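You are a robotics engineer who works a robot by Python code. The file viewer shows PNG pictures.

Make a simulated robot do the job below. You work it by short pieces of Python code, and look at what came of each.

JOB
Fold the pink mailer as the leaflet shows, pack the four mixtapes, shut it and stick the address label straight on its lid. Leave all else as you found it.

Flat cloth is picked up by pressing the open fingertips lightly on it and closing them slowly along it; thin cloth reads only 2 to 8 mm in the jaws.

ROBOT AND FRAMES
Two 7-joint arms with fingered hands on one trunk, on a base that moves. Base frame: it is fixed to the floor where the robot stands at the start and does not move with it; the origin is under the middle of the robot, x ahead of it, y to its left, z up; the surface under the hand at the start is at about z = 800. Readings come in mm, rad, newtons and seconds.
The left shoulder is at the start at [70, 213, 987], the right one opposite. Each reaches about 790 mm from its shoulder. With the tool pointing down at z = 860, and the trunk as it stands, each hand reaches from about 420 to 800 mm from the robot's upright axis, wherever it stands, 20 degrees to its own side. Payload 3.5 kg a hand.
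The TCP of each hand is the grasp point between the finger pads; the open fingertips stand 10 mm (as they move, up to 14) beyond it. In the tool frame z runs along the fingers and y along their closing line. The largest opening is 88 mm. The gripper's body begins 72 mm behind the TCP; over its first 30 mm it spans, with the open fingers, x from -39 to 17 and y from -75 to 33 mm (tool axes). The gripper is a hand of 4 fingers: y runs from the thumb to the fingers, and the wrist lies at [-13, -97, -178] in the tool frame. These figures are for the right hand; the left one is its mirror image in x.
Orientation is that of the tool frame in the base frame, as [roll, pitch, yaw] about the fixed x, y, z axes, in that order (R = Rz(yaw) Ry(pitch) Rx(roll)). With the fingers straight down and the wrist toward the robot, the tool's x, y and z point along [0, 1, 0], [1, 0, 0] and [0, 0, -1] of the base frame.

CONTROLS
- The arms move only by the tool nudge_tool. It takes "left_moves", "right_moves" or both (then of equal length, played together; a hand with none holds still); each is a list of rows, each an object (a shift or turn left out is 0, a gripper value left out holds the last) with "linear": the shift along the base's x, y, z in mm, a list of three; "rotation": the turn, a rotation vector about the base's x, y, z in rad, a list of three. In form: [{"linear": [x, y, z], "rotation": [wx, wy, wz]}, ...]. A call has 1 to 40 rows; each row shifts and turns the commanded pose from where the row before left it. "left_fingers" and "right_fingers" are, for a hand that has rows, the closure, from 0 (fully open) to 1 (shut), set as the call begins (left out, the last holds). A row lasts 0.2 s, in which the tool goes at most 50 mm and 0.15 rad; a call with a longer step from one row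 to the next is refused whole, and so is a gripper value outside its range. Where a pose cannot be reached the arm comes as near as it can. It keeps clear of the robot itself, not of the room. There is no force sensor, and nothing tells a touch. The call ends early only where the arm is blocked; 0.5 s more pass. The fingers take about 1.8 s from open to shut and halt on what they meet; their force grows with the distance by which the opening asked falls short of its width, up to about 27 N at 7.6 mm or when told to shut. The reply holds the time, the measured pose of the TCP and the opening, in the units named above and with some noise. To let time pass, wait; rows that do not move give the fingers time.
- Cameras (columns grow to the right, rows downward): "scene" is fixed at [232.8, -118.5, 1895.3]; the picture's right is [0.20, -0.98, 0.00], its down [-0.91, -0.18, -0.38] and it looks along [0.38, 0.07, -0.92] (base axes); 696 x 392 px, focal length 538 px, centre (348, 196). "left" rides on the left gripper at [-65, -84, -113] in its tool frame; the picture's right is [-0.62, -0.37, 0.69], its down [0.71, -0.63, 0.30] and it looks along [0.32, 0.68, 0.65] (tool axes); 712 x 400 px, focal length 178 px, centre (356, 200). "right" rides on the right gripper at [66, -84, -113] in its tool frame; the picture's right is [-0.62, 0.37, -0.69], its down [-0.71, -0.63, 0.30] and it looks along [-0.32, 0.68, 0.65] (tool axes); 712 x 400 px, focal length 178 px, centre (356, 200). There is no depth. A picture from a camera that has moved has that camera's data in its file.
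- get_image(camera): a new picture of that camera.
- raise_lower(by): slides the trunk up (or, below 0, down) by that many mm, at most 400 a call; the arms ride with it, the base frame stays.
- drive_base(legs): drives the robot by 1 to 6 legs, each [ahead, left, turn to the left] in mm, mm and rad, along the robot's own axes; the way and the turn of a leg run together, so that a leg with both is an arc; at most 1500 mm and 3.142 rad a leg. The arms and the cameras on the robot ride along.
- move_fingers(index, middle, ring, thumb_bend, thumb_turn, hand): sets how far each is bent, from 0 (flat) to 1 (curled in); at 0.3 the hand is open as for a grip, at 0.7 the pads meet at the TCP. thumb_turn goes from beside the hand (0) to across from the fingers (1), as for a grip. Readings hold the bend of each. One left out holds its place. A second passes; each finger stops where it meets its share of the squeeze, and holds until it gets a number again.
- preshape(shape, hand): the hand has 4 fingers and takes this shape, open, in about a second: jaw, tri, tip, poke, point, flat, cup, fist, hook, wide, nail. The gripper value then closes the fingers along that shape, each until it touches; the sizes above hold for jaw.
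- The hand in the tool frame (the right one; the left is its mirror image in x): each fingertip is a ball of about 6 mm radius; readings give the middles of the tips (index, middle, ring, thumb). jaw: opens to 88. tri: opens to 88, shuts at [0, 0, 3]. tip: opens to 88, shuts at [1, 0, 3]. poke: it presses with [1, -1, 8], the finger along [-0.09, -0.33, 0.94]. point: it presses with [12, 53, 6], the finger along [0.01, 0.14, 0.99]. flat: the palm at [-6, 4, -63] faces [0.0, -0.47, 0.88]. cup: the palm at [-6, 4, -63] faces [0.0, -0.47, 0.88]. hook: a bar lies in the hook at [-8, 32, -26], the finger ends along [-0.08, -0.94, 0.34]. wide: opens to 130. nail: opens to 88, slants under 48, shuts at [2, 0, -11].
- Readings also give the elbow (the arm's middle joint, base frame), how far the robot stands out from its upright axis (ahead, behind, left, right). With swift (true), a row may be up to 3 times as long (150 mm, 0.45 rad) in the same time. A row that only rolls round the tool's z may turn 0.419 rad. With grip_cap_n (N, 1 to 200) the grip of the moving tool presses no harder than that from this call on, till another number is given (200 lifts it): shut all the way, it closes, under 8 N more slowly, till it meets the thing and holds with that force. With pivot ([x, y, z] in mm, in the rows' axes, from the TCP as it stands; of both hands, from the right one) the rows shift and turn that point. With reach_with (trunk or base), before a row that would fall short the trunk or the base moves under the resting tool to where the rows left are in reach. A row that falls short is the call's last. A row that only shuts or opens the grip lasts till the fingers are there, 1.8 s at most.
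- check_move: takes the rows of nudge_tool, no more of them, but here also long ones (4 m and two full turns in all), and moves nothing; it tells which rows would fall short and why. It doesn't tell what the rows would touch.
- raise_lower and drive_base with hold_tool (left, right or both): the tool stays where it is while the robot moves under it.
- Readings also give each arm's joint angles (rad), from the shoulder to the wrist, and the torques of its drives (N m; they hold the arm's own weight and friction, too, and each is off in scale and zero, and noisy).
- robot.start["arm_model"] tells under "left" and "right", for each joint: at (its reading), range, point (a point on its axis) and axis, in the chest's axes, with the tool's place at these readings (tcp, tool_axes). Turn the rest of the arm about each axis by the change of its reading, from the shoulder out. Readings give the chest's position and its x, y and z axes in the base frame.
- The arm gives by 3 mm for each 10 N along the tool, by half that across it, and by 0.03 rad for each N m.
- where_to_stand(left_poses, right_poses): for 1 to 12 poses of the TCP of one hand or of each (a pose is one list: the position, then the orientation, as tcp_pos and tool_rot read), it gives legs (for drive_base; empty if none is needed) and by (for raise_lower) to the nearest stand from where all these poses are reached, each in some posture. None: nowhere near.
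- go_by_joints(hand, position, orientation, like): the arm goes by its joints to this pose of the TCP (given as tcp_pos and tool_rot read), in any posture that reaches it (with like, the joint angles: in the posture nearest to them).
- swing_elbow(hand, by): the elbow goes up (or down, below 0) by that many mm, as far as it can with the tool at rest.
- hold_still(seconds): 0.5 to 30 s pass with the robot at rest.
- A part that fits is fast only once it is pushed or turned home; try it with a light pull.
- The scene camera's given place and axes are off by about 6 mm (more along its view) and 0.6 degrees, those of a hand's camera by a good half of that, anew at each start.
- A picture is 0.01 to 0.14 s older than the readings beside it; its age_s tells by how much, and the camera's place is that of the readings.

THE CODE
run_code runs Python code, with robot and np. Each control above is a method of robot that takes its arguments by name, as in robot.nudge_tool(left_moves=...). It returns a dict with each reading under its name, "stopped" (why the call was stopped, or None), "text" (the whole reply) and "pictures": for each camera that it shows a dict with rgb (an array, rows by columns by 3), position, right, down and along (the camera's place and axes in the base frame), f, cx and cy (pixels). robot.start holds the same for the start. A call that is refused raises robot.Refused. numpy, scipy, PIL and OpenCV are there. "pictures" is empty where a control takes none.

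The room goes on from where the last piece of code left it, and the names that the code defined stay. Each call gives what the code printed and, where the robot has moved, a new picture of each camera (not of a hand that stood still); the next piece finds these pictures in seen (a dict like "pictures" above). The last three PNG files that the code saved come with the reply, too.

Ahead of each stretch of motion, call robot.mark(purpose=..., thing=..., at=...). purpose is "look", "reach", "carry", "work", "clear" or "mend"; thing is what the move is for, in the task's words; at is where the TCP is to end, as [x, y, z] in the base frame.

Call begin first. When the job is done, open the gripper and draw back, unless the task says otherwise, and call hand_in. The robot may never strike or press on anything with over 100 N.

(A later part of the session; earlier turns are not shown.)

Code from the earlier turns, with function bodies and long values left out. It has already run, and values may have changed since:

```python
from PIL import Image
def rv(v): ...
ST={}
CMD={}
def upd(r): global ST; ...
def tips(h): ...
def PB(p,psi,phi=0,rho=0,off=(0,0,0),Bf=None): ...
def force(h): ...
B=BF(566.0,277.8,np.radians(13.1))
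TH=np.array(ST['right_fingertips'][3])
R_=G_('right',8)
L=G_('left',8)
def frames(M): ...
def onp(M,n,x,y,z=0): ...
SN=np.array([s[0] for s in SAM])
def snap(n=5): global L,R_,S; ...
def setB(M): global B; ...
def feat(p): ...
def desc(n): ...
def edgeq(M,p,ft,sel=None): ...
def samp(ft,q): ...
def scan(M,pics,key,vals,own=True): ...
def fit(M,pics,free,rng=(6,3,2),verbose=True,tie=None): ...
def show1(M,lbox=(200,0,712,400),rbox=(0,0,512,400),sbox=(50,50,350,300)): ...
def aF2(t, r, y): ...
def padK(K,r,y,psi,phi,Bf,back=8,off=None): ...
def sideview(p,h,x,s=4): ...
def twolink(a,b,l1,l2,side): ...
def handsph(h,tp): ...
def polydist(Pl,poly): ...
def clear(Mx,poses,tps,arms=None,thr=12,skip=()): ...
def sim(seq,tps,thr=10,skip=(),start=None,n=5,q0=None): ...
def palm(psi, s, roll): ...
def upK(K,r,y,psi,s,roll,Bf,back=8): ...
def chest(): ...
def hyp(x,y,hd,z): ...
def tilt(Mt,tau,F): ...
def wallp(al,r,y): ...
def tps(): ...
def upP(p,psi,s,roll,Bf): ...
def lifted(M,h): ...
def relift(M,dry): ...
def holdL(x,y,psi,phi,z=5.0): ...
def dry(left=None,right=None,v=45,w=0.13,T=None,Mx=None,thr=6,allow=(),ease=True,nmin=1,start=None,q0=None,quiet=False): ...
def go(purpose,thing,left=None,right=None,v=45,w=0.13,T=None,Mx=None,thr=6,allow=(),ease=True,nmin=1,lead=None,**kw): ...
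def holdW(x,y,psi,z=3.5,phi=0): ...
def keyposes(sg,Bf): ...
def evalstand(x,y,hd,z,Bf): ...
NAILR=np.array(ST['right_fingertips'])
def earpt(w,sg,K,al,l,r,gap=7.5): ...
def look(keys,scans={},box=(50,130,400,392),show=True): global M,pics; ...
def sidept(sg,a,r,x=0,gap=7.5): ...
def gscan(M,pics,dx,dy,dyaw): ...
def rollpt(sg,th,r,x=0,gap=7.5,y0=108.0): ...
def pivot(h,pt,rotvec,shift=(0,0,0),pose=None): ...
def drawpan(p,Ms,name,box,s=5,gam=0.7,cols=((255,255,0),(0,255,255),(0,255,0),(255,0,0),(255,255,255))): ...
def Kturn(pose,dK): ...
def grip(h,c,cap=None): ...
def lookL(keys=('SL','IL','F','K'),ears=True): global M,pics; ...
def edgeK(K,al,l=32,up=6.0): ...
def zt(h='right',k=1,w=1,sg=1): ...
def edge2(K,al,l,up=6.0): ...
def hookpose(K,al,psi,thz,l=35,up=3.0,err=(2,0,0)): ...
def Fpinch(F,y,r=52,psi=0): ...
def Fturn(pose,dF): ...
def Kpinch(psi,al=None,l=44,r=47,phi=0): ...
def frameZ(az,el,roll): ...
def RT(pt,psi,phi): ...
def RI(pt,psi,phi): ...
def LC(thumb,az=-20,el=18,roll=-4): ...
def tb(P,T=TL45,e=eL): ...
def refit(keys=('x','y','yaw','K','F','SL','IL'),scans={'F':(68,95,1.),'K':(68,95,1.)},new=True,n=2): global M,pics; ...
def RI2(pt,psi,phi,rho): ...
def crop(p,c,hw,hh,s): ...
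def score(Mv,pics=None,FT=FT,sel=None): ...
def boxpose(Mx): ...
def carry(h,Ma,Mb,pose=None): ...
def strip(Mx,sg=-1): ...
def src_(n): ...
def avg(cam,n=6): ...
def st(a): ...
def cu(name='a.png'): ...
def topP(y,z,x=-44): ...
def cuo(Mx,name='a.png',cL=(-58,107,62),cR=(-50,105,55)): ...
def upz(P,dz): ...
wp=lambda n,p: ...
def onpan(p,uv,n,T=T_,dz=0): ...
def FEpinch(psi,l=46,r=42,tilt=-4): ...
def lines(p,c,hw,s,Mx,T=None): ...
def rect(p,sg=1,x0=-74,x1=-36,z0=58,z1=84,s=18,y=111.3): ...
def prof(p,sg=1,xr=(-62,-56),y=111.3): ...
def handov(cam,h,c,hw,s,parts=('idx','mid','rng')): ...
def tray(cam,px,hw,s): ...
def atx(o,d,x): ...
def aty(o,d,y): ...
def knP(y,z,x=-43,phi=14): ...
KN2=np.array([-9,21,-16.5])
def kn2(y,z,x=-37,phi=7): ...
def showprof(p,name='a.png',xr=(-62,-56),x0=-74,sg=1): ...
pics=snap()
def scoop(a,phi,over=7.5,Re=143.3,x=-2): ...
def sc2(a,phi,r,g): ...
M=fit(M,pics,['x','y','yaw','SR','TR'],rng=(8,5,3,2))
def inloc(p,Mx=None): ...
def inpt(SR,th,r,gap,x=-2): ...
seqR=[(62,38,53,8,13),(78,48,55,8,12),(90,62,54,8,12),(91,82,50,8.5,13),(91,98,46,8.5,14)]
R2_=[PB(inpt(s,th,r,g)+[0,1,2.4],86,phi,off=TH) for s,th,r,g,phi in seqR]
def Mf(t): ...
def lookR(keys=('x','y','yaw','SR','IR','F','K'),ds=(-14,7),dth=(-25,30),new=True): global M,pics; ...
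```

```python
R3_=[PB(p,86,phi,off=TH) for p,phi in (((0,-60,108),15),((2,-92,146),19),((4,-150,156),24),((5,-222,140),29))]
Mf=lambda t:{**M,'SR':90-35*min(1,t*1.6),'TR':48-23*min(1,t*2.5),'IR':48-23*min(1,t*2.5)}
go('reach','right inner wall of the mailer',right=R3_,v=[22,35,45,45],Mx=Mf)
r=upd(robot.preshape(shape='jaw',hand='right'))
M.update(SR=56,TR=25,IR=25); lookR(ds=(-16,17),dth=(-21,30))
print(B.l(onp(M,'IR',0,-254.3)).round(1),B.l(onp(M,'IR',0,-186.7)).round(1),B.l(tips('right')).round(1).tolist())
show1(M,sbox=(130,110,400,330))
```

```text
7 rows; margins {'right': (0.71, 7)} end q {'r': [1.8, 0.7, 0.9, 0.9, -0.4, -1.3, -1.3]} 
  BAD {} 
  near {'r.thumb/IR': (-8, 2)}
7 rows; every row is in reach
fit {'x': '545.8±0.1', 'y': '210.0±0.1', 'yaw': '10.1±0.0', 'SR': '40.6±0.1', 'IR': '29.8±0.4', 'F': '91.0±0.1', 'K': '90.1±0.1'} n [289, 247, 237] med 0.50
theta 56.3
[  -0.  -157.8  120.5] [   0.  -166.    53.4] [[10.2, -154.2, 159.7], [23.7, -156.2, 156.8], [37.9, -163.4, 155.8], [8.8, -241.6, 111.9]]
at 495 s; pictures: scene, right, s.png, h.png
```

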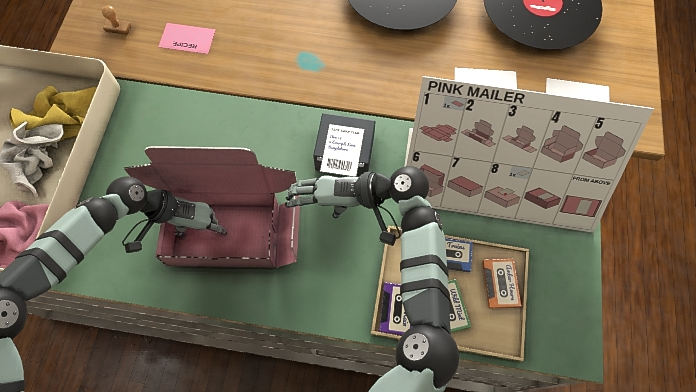

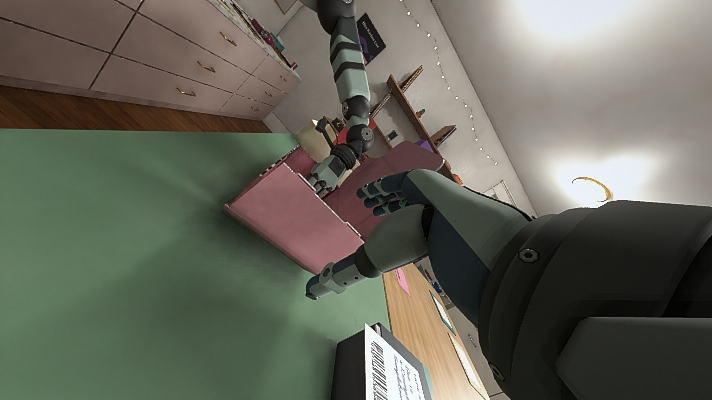

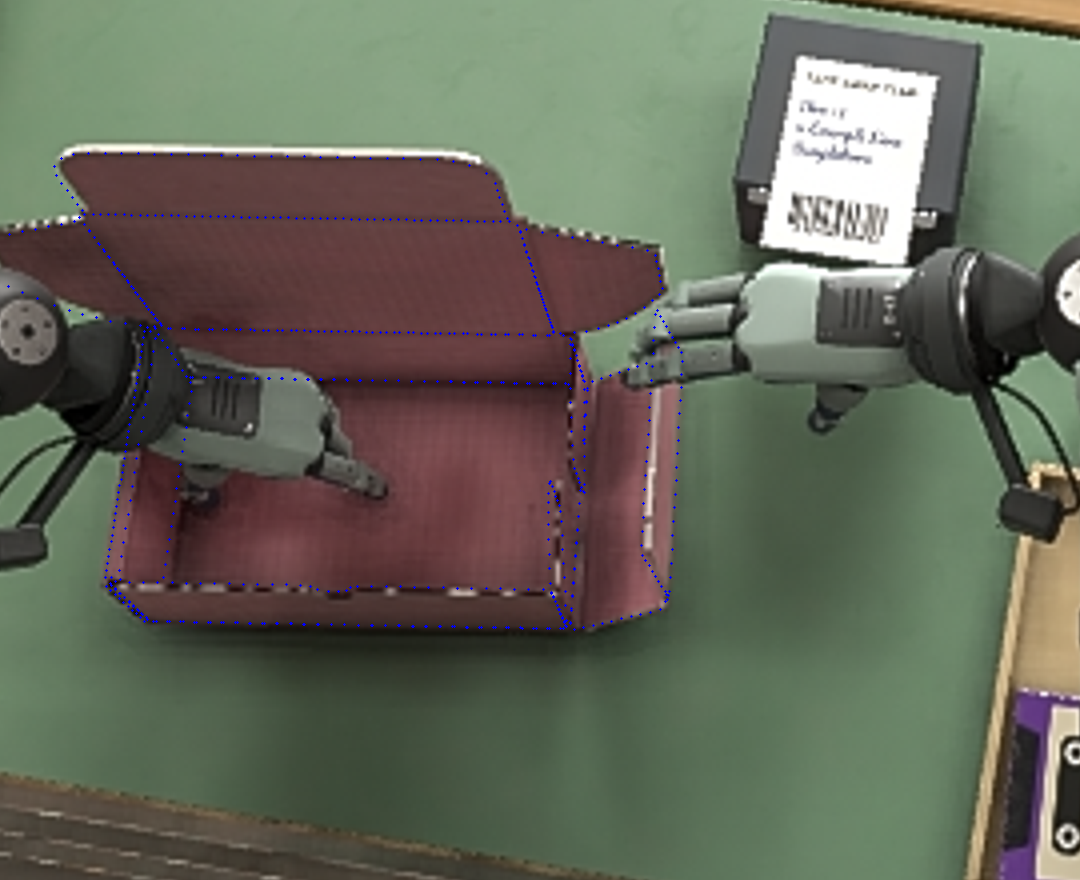

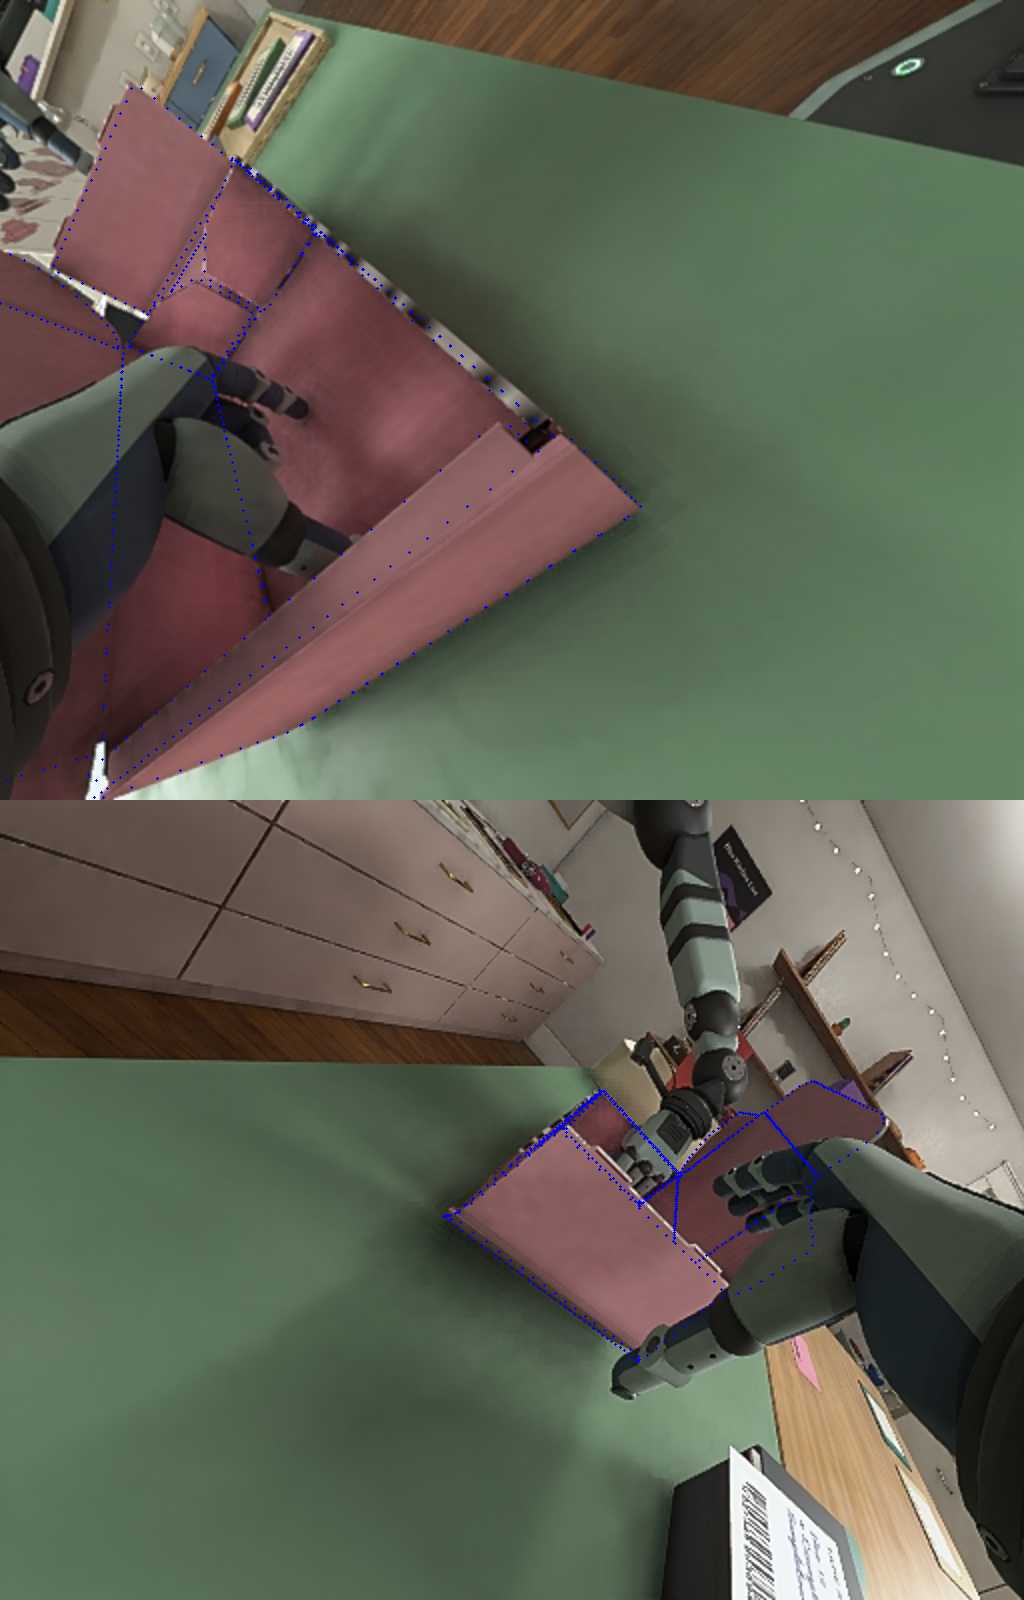

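```python
C35=np.array([[5,34,2.4],[-9,34.6,3],[-23,34.6,0],[0,-35,1.7]]); FM=C35[1]
def fp(p,phi,psi=88): return PB(np.array(p,float)+[0,1,2.4],psi,phi,off=FM)
seqR=[(42,56,53,16,32),(56,57,53,8,31),(73,60,53,8,28),(89,68,51,8,22),(91,86,47,8,15),(91,104,46,8,11),(91,126,47,7.5,7)]
R4_=[fp((16,-190,135),31)]+[fp(inpt(s,th,r,g,x=16),phi) for s,th,r,g,phi in seqR]
for P_ in R4_: print(B.l(P_[0]+C35[[1,3]]@P_[1].T).round(0).tolist())
go('reach','right inner wall of the mailer',right=R4_[:2],v=[30,22],T={'right':C35},rf=0.35,cap=14)
def Mf(t):
    s=np.interp(t,[0,.16,.36,.58,.72,.85,1],[41,56,73,89,91,91,91]); th=np.interp(t,[0,.16,.36,.58,.72,.85,1],[56,57,60,68,86,104,126]); return {**M,'SR':s,'TR':th/2,'IR':th/2}
print(ST['right_fingertips'])
dry(right=R4_[2:],v=20,Mx=Mf)
```

```text
[[16.0, -189.0, 137.0], [5.0, -249.0, 103.0]]
[[16.0, -174.0, 112.0], [5.0, -233.0, 76.0]]
[[16.0, -138.0, 121.0], [5.0, -198.0, 87.0]]
[[16.0, -100.0, 123.0], [5.0, -161.0, 92.0]]
[[16.0, -64.0, 109.0], [5.0, -129.0, 84.0]]
[[16.0, -57.0, 91.0], [5.0, -125.0, 75.0]]
[[16.0, -56.0, 76.0], [5.0, -124.0, 64.0]]
[[16.0, -59.0, 57.0], [5.0, -128.0, 49.0]]
3 rows; margins {'right': (0.61, 2)} end q {'r': [1.6, 0.7, 1.0, 0.8, -0.5, -1.4, -1.4]} 
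  BAD {} 
  near {}
3 rows; every row is in reach
[[4.2, 35.5, 2.7], [-8.7, 34.6, 2.8], [-23.5, 35.2, -0.1], [-0.9, -34.2, 3.4]]
9 rows; margins {'right': (0.69, 1)} end q {'r': [1.9, 0.3, 0.5, 1.1, -0.3, -0.9, -1.4]} 
  BAD {} 
  near {'r.mid/IR': (2, 8), 'r.idx/IR': (3, 8), 'r.thumb/eKR': (3, 8)}
at 498 s; pictures: scene, right
```

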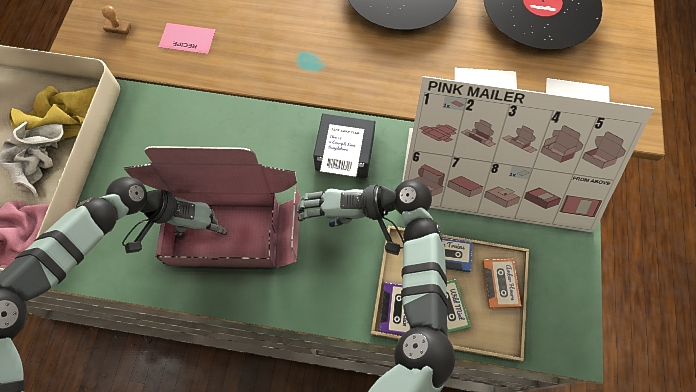

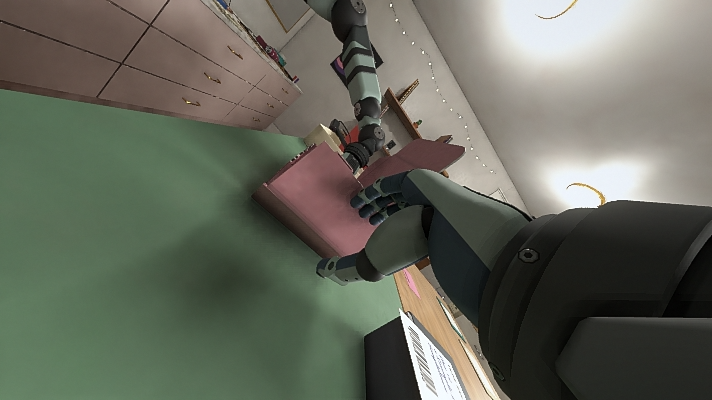

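```python
go('work','right inner wall of the mailer',right=R4_[2:],v=[18,18,18,14,10,10],Mx=Mf)
M.update(SR=89,TR=61,IR=61); lookR()
print(force('right')[0],force('left')[0],[inloc(t).round(1).tolist() for t in tips('right')],B.l(tips('right')).round(1).tolist())
show1(M,sbox=(130,110,400,330))
```

```text
12 rows; margins {'right': (0.69, 1)} end q {'r': [1.9, 0.3, 0.5, 1.1, -0.3, -0.9, -1.4]} 
  BAD {} 
  near {'r.mid/IR': (-1, 9), 'r.idx/IR': (0, 9), 'r.rng/IR': (2, 9), 'r.thumb/eKR': (3, 10)}
12 rows; every row is in reach
fit {'x': '545.0±0.1', 'y': '210.4±0.1', 'yaw': '10.1±0.0', 'SR': '93.0±0.3', 'IR': '59.5±0.3', 'F': '91.0±0.1', 'K': '89.8±0.0'} n [206, 222, 169] med 0.49
theta 120.0
[0.2 0.7 0.2] [-3.7  3.6 26.3] [[2.3, 43.8, 2.6], [16.5, 45.6, 3.5], [30.7, 42.4, 5.4], [6.1, -7.6, -41.9]] [[2.3, -61.9, 55.0], [16.5, -59.8, 54.7], [30.7, -61.5, 58.0], [6.1, -129.1, 45.5]]
at 504 s; pictures: scene, right, s.png, h.png
```

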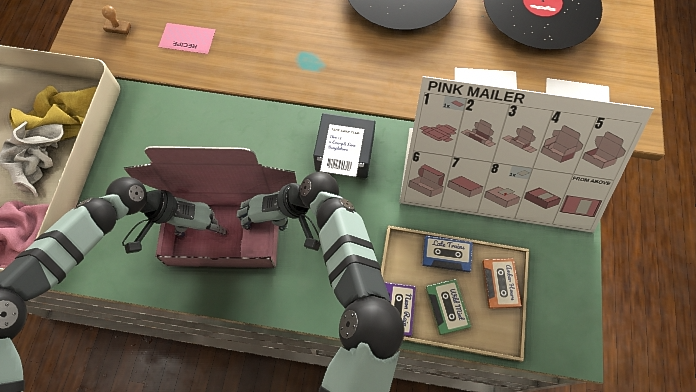

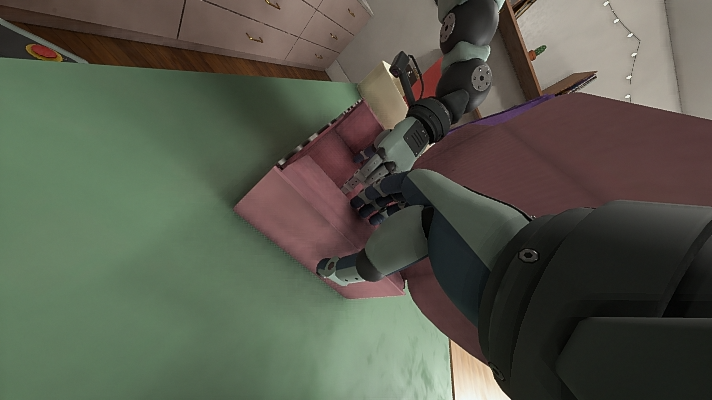

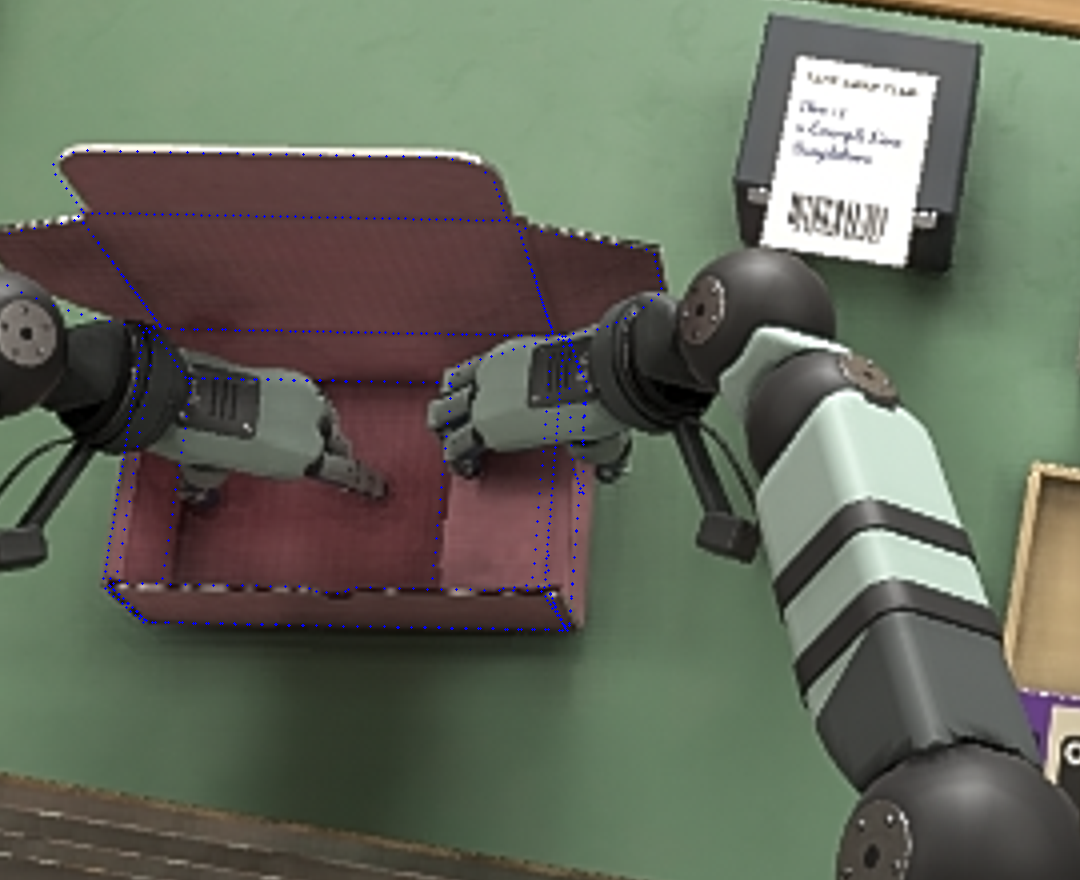

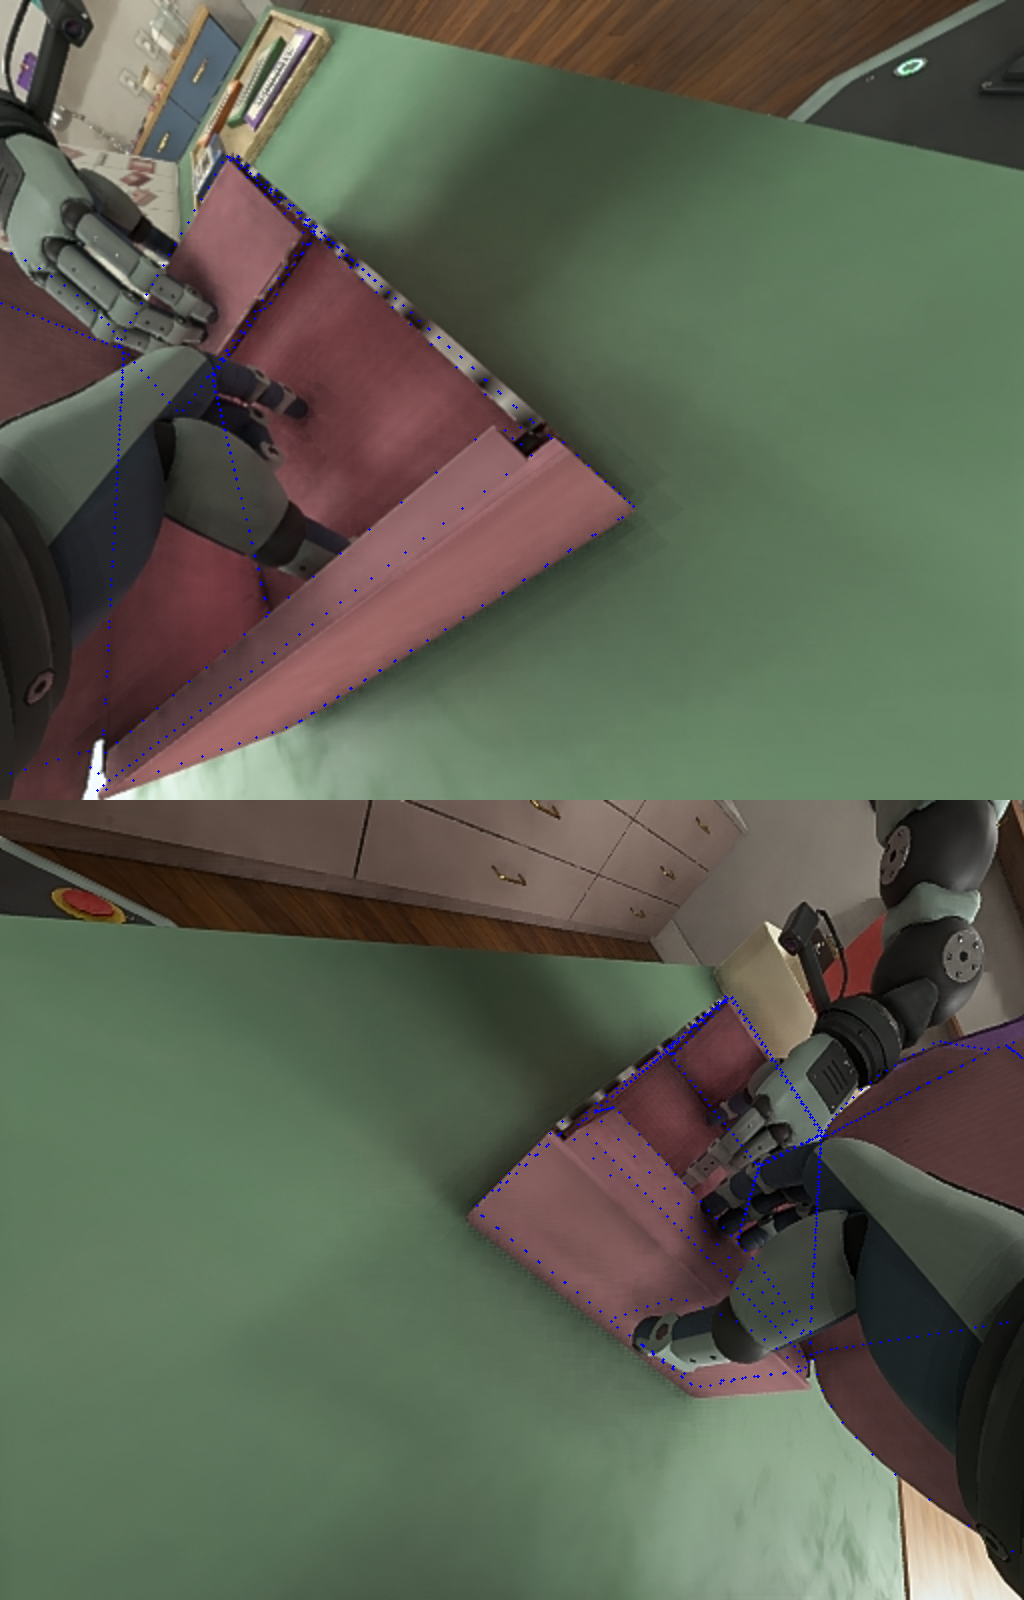

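```python
Pa=fp((16,-68,38),7); Pb=PB((7,-105,27),88,7); Pc=PB((7,-107,24),88,8)
print(B.l(Pa[0]).round(1))
go('work','right inner wall of the mailer',right=[Pa],v=8,Mx={**M,'SR':89,'TR':70,'IR':70})
go('work','right inner wall of the mailer',right=[Pb,Pc],v=4,Mx={**M,'SR':90,'TR':80,'IR':80},rf=1.0,cap=10,nmin=5)
r=upd(robot.hold_still(seconds=0.6))
M.update(SR=89,TR=85,IR=88); lookR(ds=(-5,5),dth=(-20,14))
print(force('right')[0],force('left')[0],ST['right_finger_gap'],B.l(tips('right')).round(1).tolist())
Image.fromarray(np.hstack([st(crop(R_,B.w((-50,-107,55)),50,50,8)),st(crop(L,B.w((-30,-104,30)),40,40,10))])).save('b.png')
Image.fromarray(showprof(R_,xr=(-60,-50),x0=-74,sg=-1)).save('a.png'); c=B.l(R_['position']); print(np.degrees(np.arctan2(c[2]-71,abs(c[1])-108)))
```

```text
[   5.8 -101.4   39.2]
3 rows; margins {'right': (0.74, 1)} end q {'r': [1.9, 0.3, 0.6, 1.1, -0.2, -0.9, -1.5]} 
  BAD {} 
  near {'r.idx/IR': (-2, 3), 'r.mid/IR': (0, 3), 'r.rng/IR': (0, 3)}
3 rows; every row is in reach
5 rows; margins {'right': (0.75, 3)} end q {'r': [1.9, 0.4, 0.6, 1.1, -0.2, -0.9, -1.5]} 
  BAD {} 
  near {}
5 rows; every row is in reach
fit {'x': '545.3±0.1', 'y': '210.3±0.1', 'yaw': '10.2±0.0', 'SR': '83.6±0.3', 'IR': '75.6±5.6', 'F': '91.1±0.1', 'K': '89.8±0.1'} n [230, 235, 131] med 0.52
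theta 161.1
[-1.   1.6 -0.6] [-2.8  3.9 26.5] 41.1 [[-0.2, -72.9, 22.1], [15.2, -72.7, 22.2], [28.7, -74.6, 24.8], [4.8, -124.4, 14.7]]
27.18371247583412
at 510 s; pictures: scene, right, b.png, a.png
```

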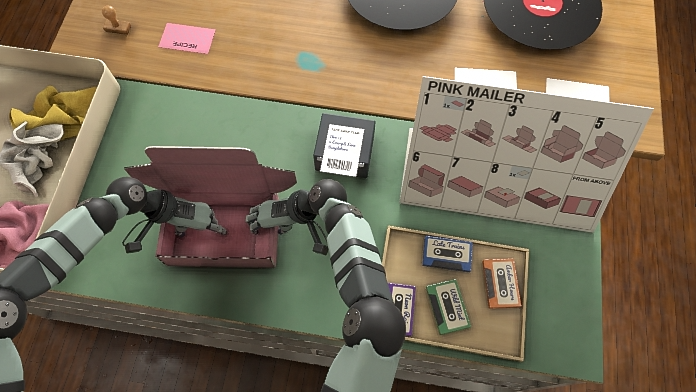

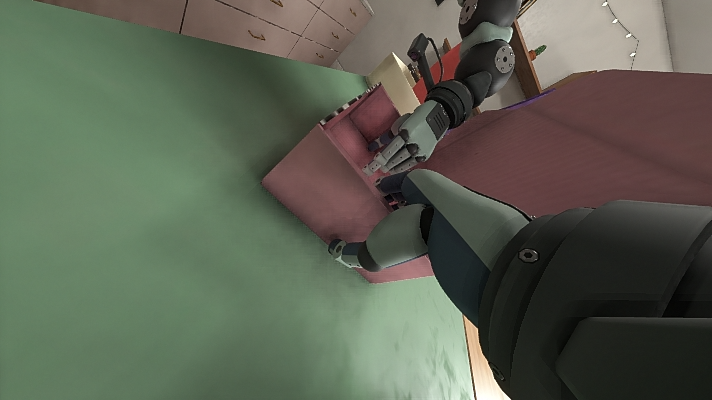

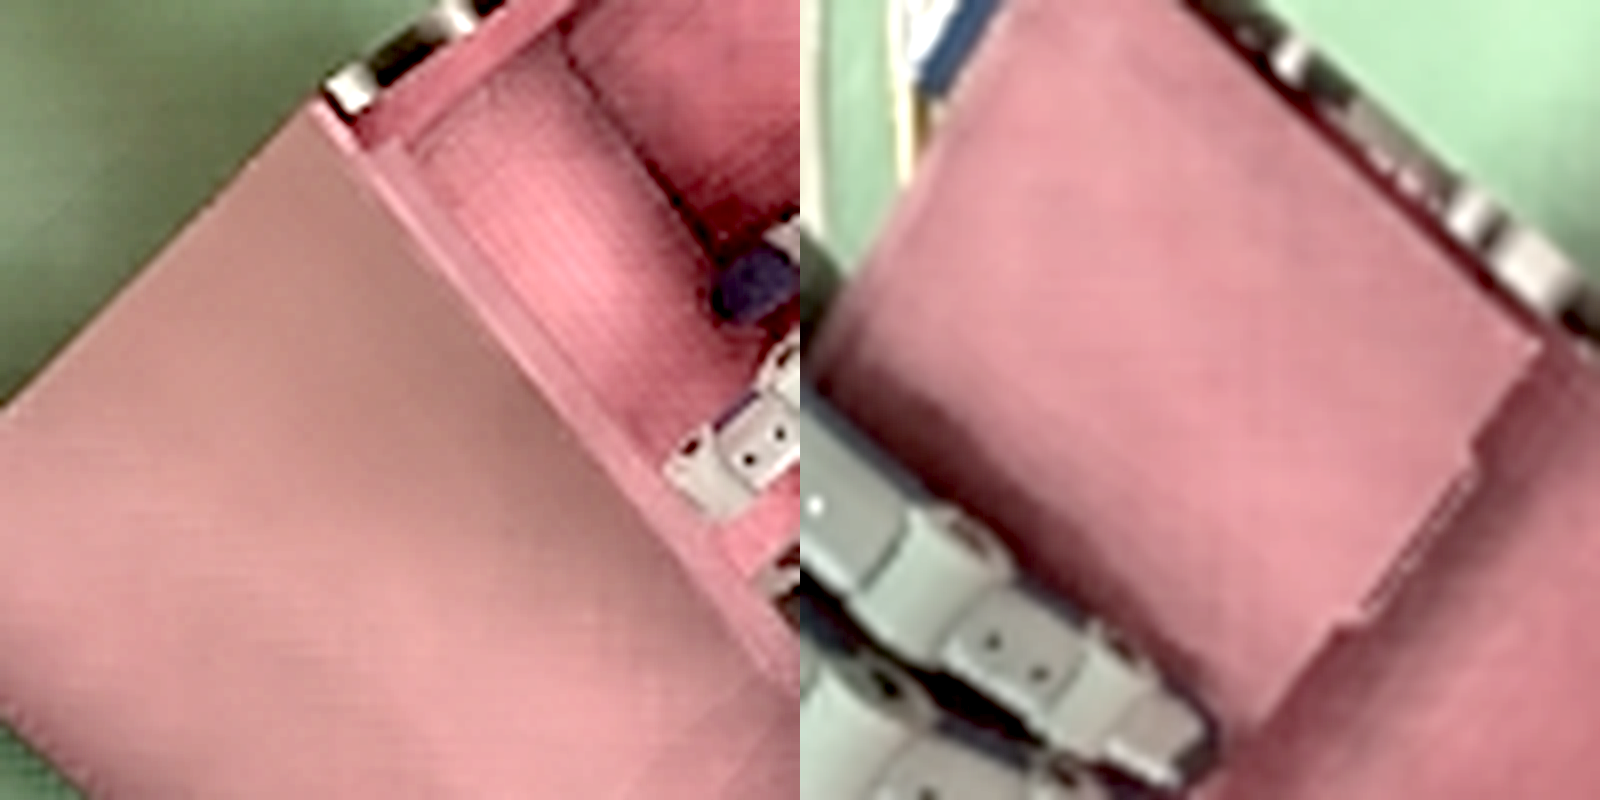

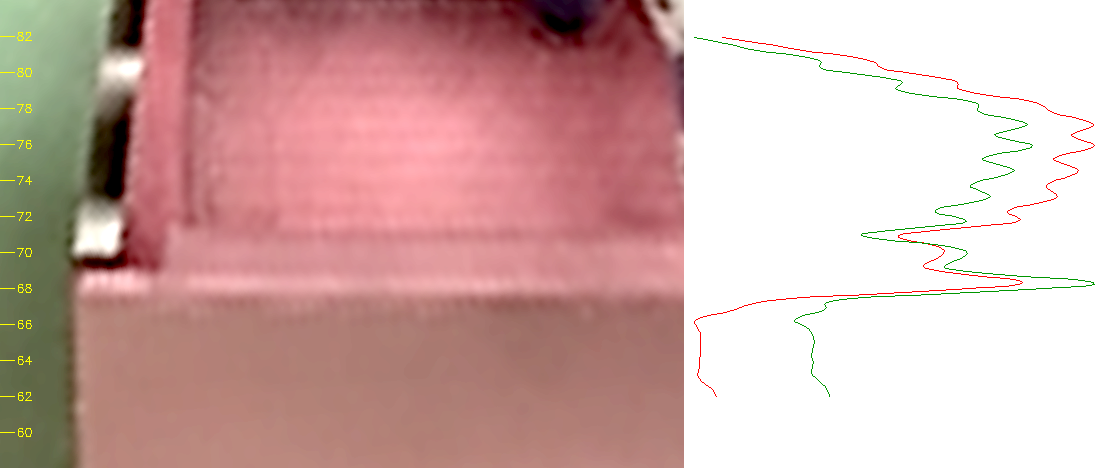

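```python
robot.mark(purpose='work',thing='right inner wall of the mailer (tabs into slots)',at=[round(float(a),1) for a in CMD['right'][0]])
grip('right',1.0,22)
print(ST['right_finger_gap'],B.l(tips('right')).round(1).tolist())
M.update(SR=89,TR=88,IR=88); lookR(ds=(-5,5),dth=(-30,10))
print(force('right')[0],force('left')[0])
Image.fromarray(np.hstack([st(crop(R_,B.w((-50,-107,55)),50,50,8)),st(crop(L,B.w((-30,-104,20)),40,40,10))])).save('b.png')
Image.fromarray(showprof(R_,xr=(-60,-50),x0=-74,sg=-1)).save('a.png')
```

```text
29.1 [[2.6, -87.4, 21.0], [16.2, -87.2, 21.9], [30.6, -87.1, 23.7], [6.3, -121.3, 17.8]]
fit {'x': '545.5±0.1', 'y': '210.6±0.1', 'yaw': '10.3±0.0', 'SR': '83.3±0.3', 'IR': '94.2±0.5', 'F': '91.0±0.1', 'K': '89.9±0.1'} n [225, 250, 132] med 0.53
theta 186.7
[-1.  -6.2 -2.3] [-3.7  5.7 27.6]
at 511 s; pictures: scene, right, b.png, a.png
```

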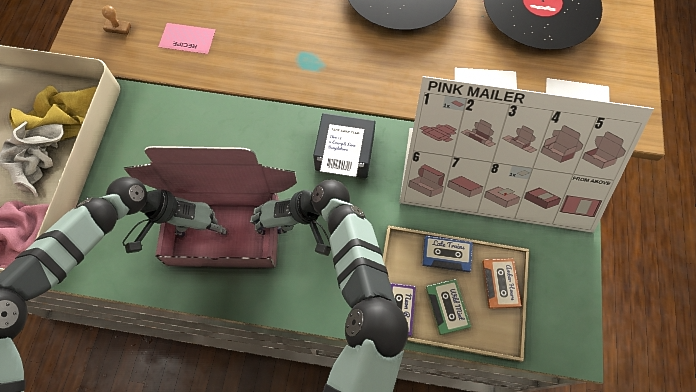

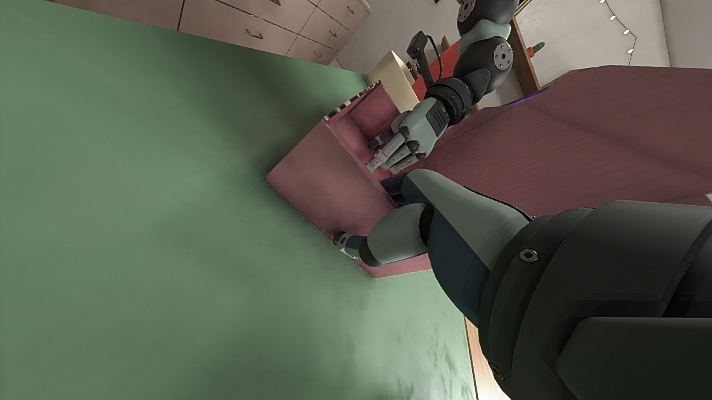

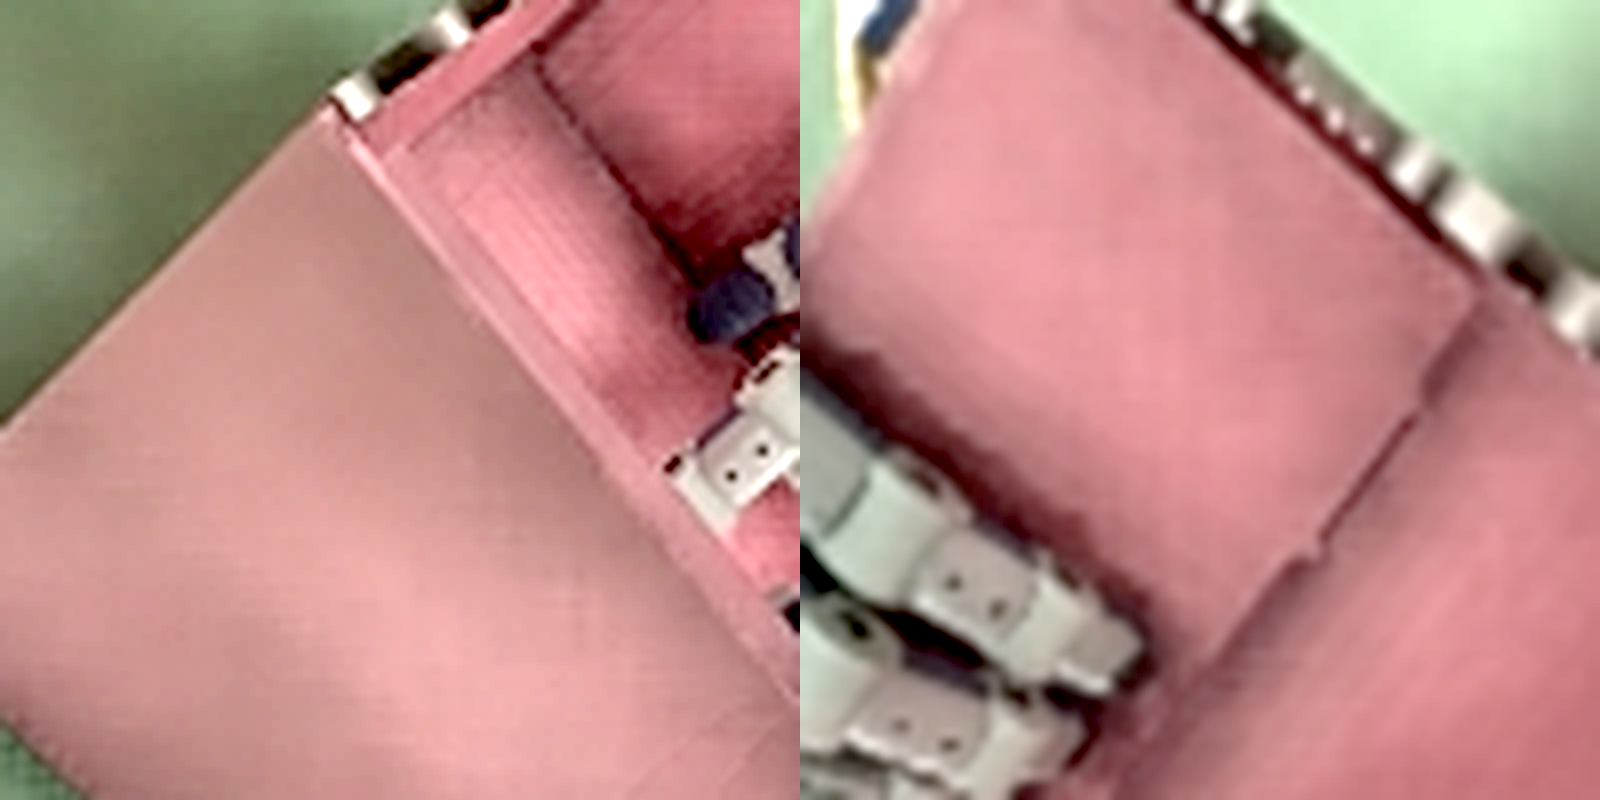

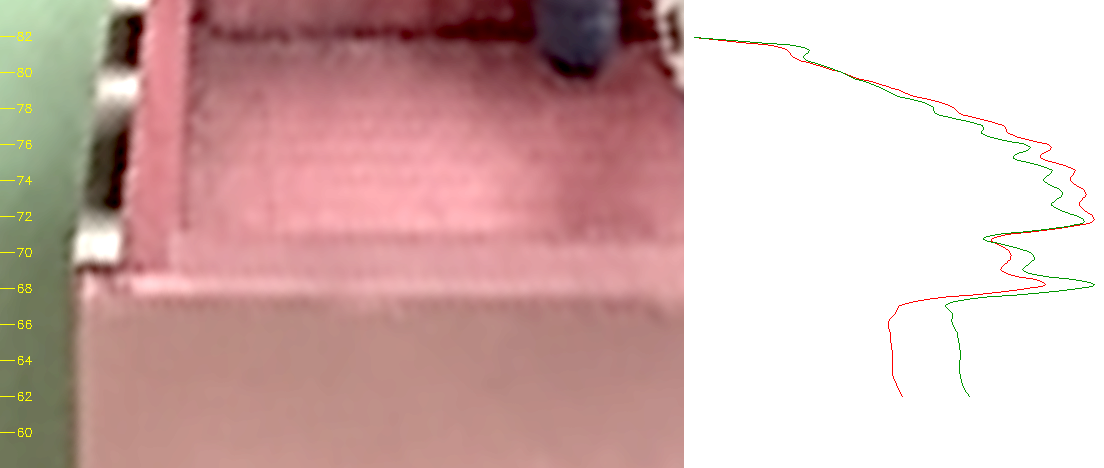

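```python
grip('right',1.0,200)
print(ST['right_finger_gap'],B.l(tips('right')).round(1).tolist())
r=upd(robot.hold_still(seconds=1.0))
print(ST['right_finger_gap'],B.l(tips('right')).round(1).tolist(),force('right')[0],force('left')[0])
snap()
Image.fromarray(np.hstack([st(crop(R_,B.w((-50,-107,55)),50,50,8)),st(crop(L,B.w((-30,-104,20)),40,40,10))])).save('b.png')
Image.fromarray(showprof(R_,xr=(-60,-50),x0=-74,sg=-1)).save('a.png')
```

```text
21.1 [[2.2, -98.2, 19.8], [16.3, -97.4, 20.6], [29.9, -97.0, 22.8], [5.6, -120.1, 17.1]]
14.7 [[1.0, -100.7, 18.3], [14.4, -98.9, 17.9], [29.6, -99.6, 20.5], [5.1, -115.7, 17.0]] [ -0.2 -10.7  -3.2] [-1.1  6.4 28.2]
at 515 s; pictures: scene, right, b.png, a.png
```

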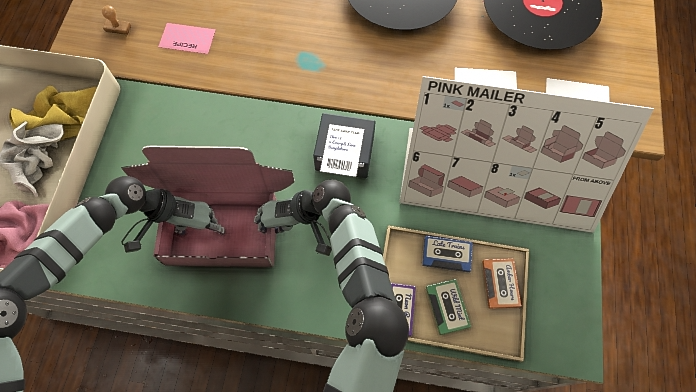

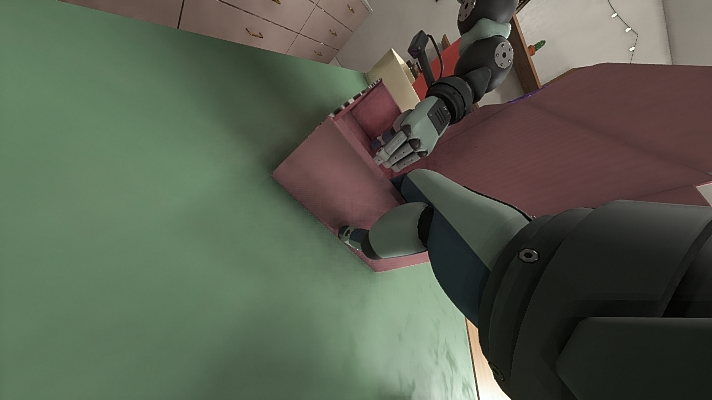

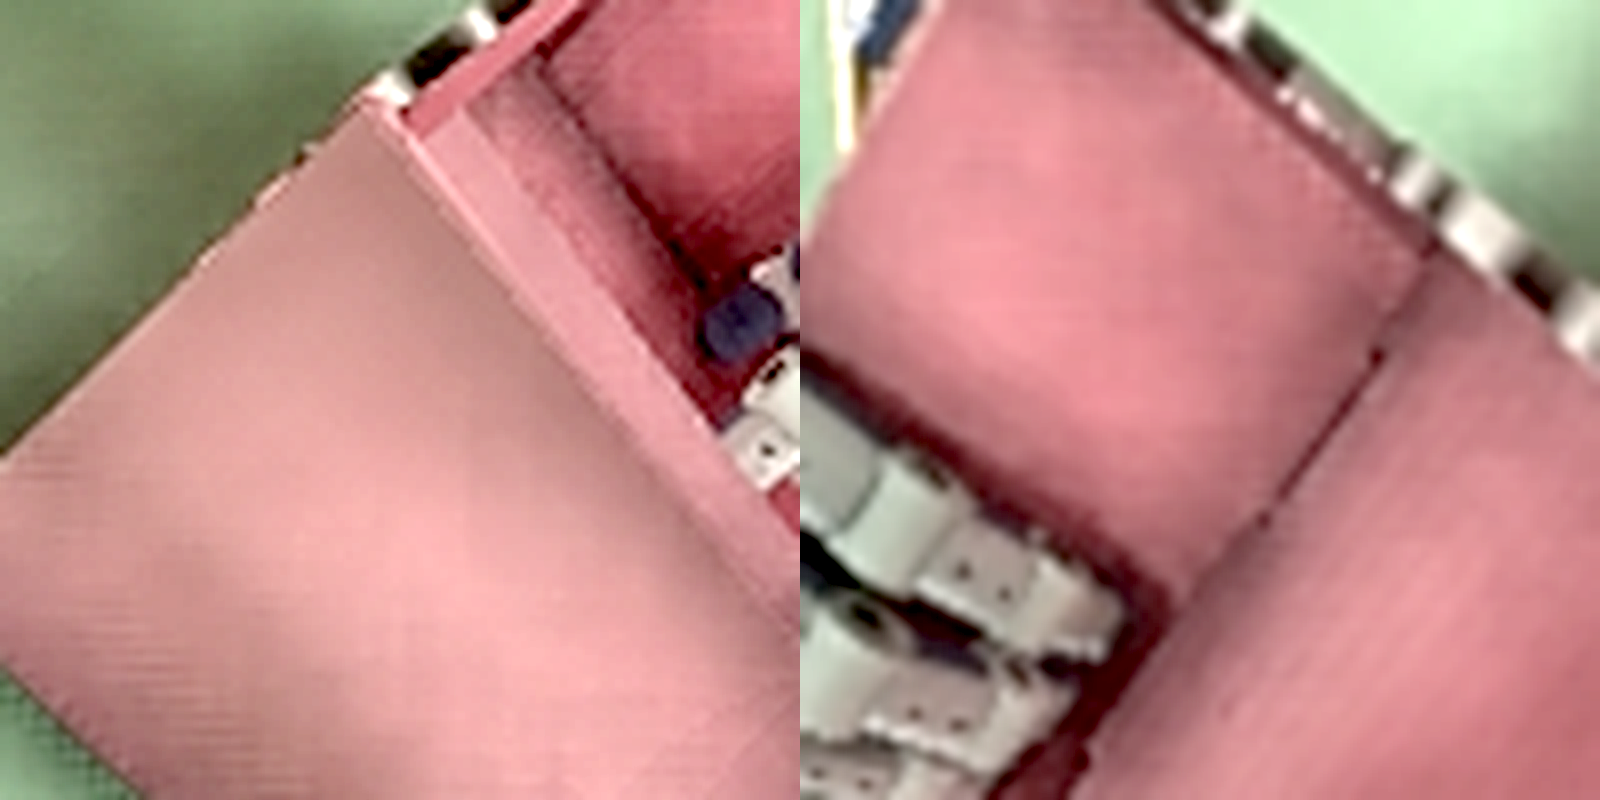

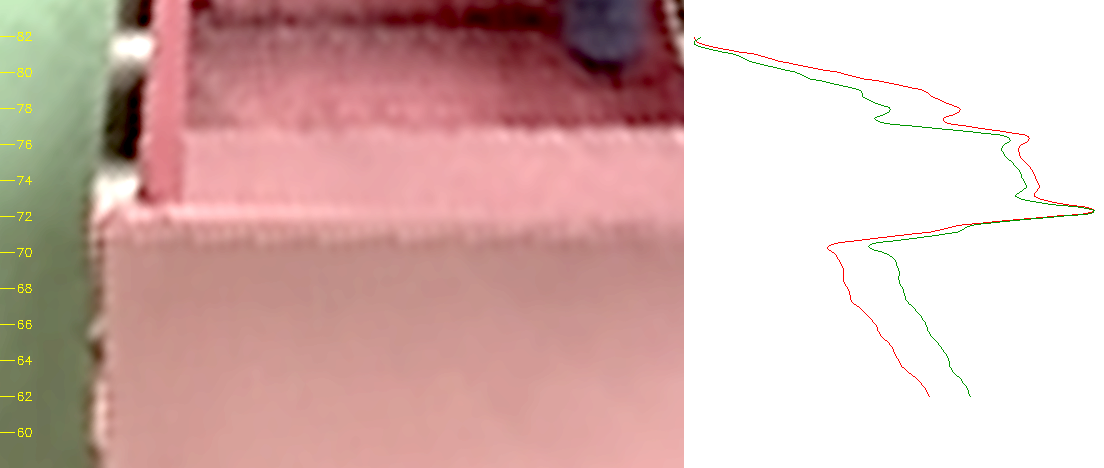

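```python
grip('right',1.0,12)
M.update(SR=90,TR=78,IR=102)
refit(keys=('x','y','yaw','K','F','SR'),scans={})
KNL=KN2*[-1,1,1]
def knL(y,z,x=-45,phi=7): return PB(np.array((x,y,z))+np.array((0,0,1.1)),-88,phi,off=KNL)
Lc=CMD['left']
La=[upz(Lc,22),PB((-15,30,75),-89,2),knL(-40,118,x=-42,phi=5),knL(-100,108),knL(-104,82)]
dry(left=La,v=[15,40,45,40,25],T={'left':NAILR*[-1,1,1]})
print(B.l(tips('right')).round(1).tolist(),ST['right_finger_gap'])
```

```text
fit {'x': '548.1±0.1', 'y': '208.2±0.0', 'yaw': '10.2±0.0', 'K': '89.8±0.0', 'F': '89.5±0.1', 'SR': '92.3±0.3'} n [200, 244, 235] med 0.58
8 rows; margins {'left': (0.49, 8)} end q {'l': [2.0, 0.1, 0.8, 1.3, 0.0, -0.6, -1.3]} 
  BAD {} 
  near {'l.thumb/base': (-8, 1), 'l.idx/base': (-6, 1), 'l.thumb/IL': (2, 1), 'l.rng/r.palm': (11, 8)}
[[0.1, -95.2, 18.9], [13.8, -94.7, 20.1], [27.3, -96.1, 22.5], [4.0, -113.7, 17.3]] 12.2
at 518 s; pictures: scene
```

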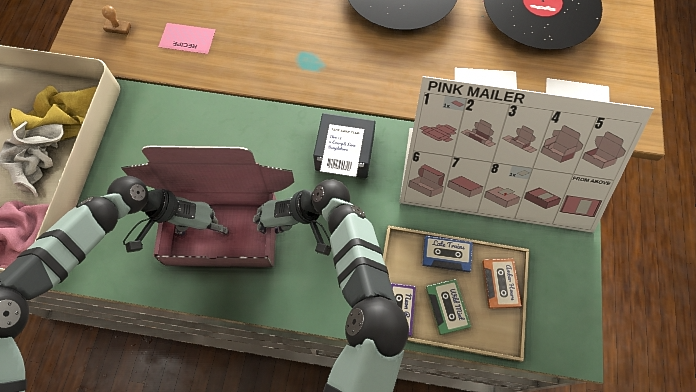

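```python
pics=snap(); M=gscan(M,pics,np.arange(-6,4,2),np.arange(-2,11,2),np.arange(-1,1.1,1))
M=fit(M,pics,['x','y','yaw','K','F','SR'],rng=(3,2,2)); setB(M); show1(M,sbox=(130,110,400,330))
print(B.l(tips('right')).round(1).tolist(),B.l(tips('left')).round(1).tolist())
```

```text
fit {'x': '547.5±0.1', 'y': '213.8±0.1', 'yaw': '10.3±0.0', 'K': '90.1±0.1', 'F': '89.7±0.1', 'SR': '93.2±0.3'} n [228, 273, 145] med 0.56
[[-0.4, -100.8, 18.9], [13.2, -100.3, 20.1], [26.7, -101.8, 22.5], [3.4, -119.3, 17.3]] [[1.5, -9.5, 8.3], [8.5, 39.1, 49.0], [22.0, 42.1, 56.6], [-1.2, 82.8, 9.0]]
at 520 s; pictures: s.png, h.png
```

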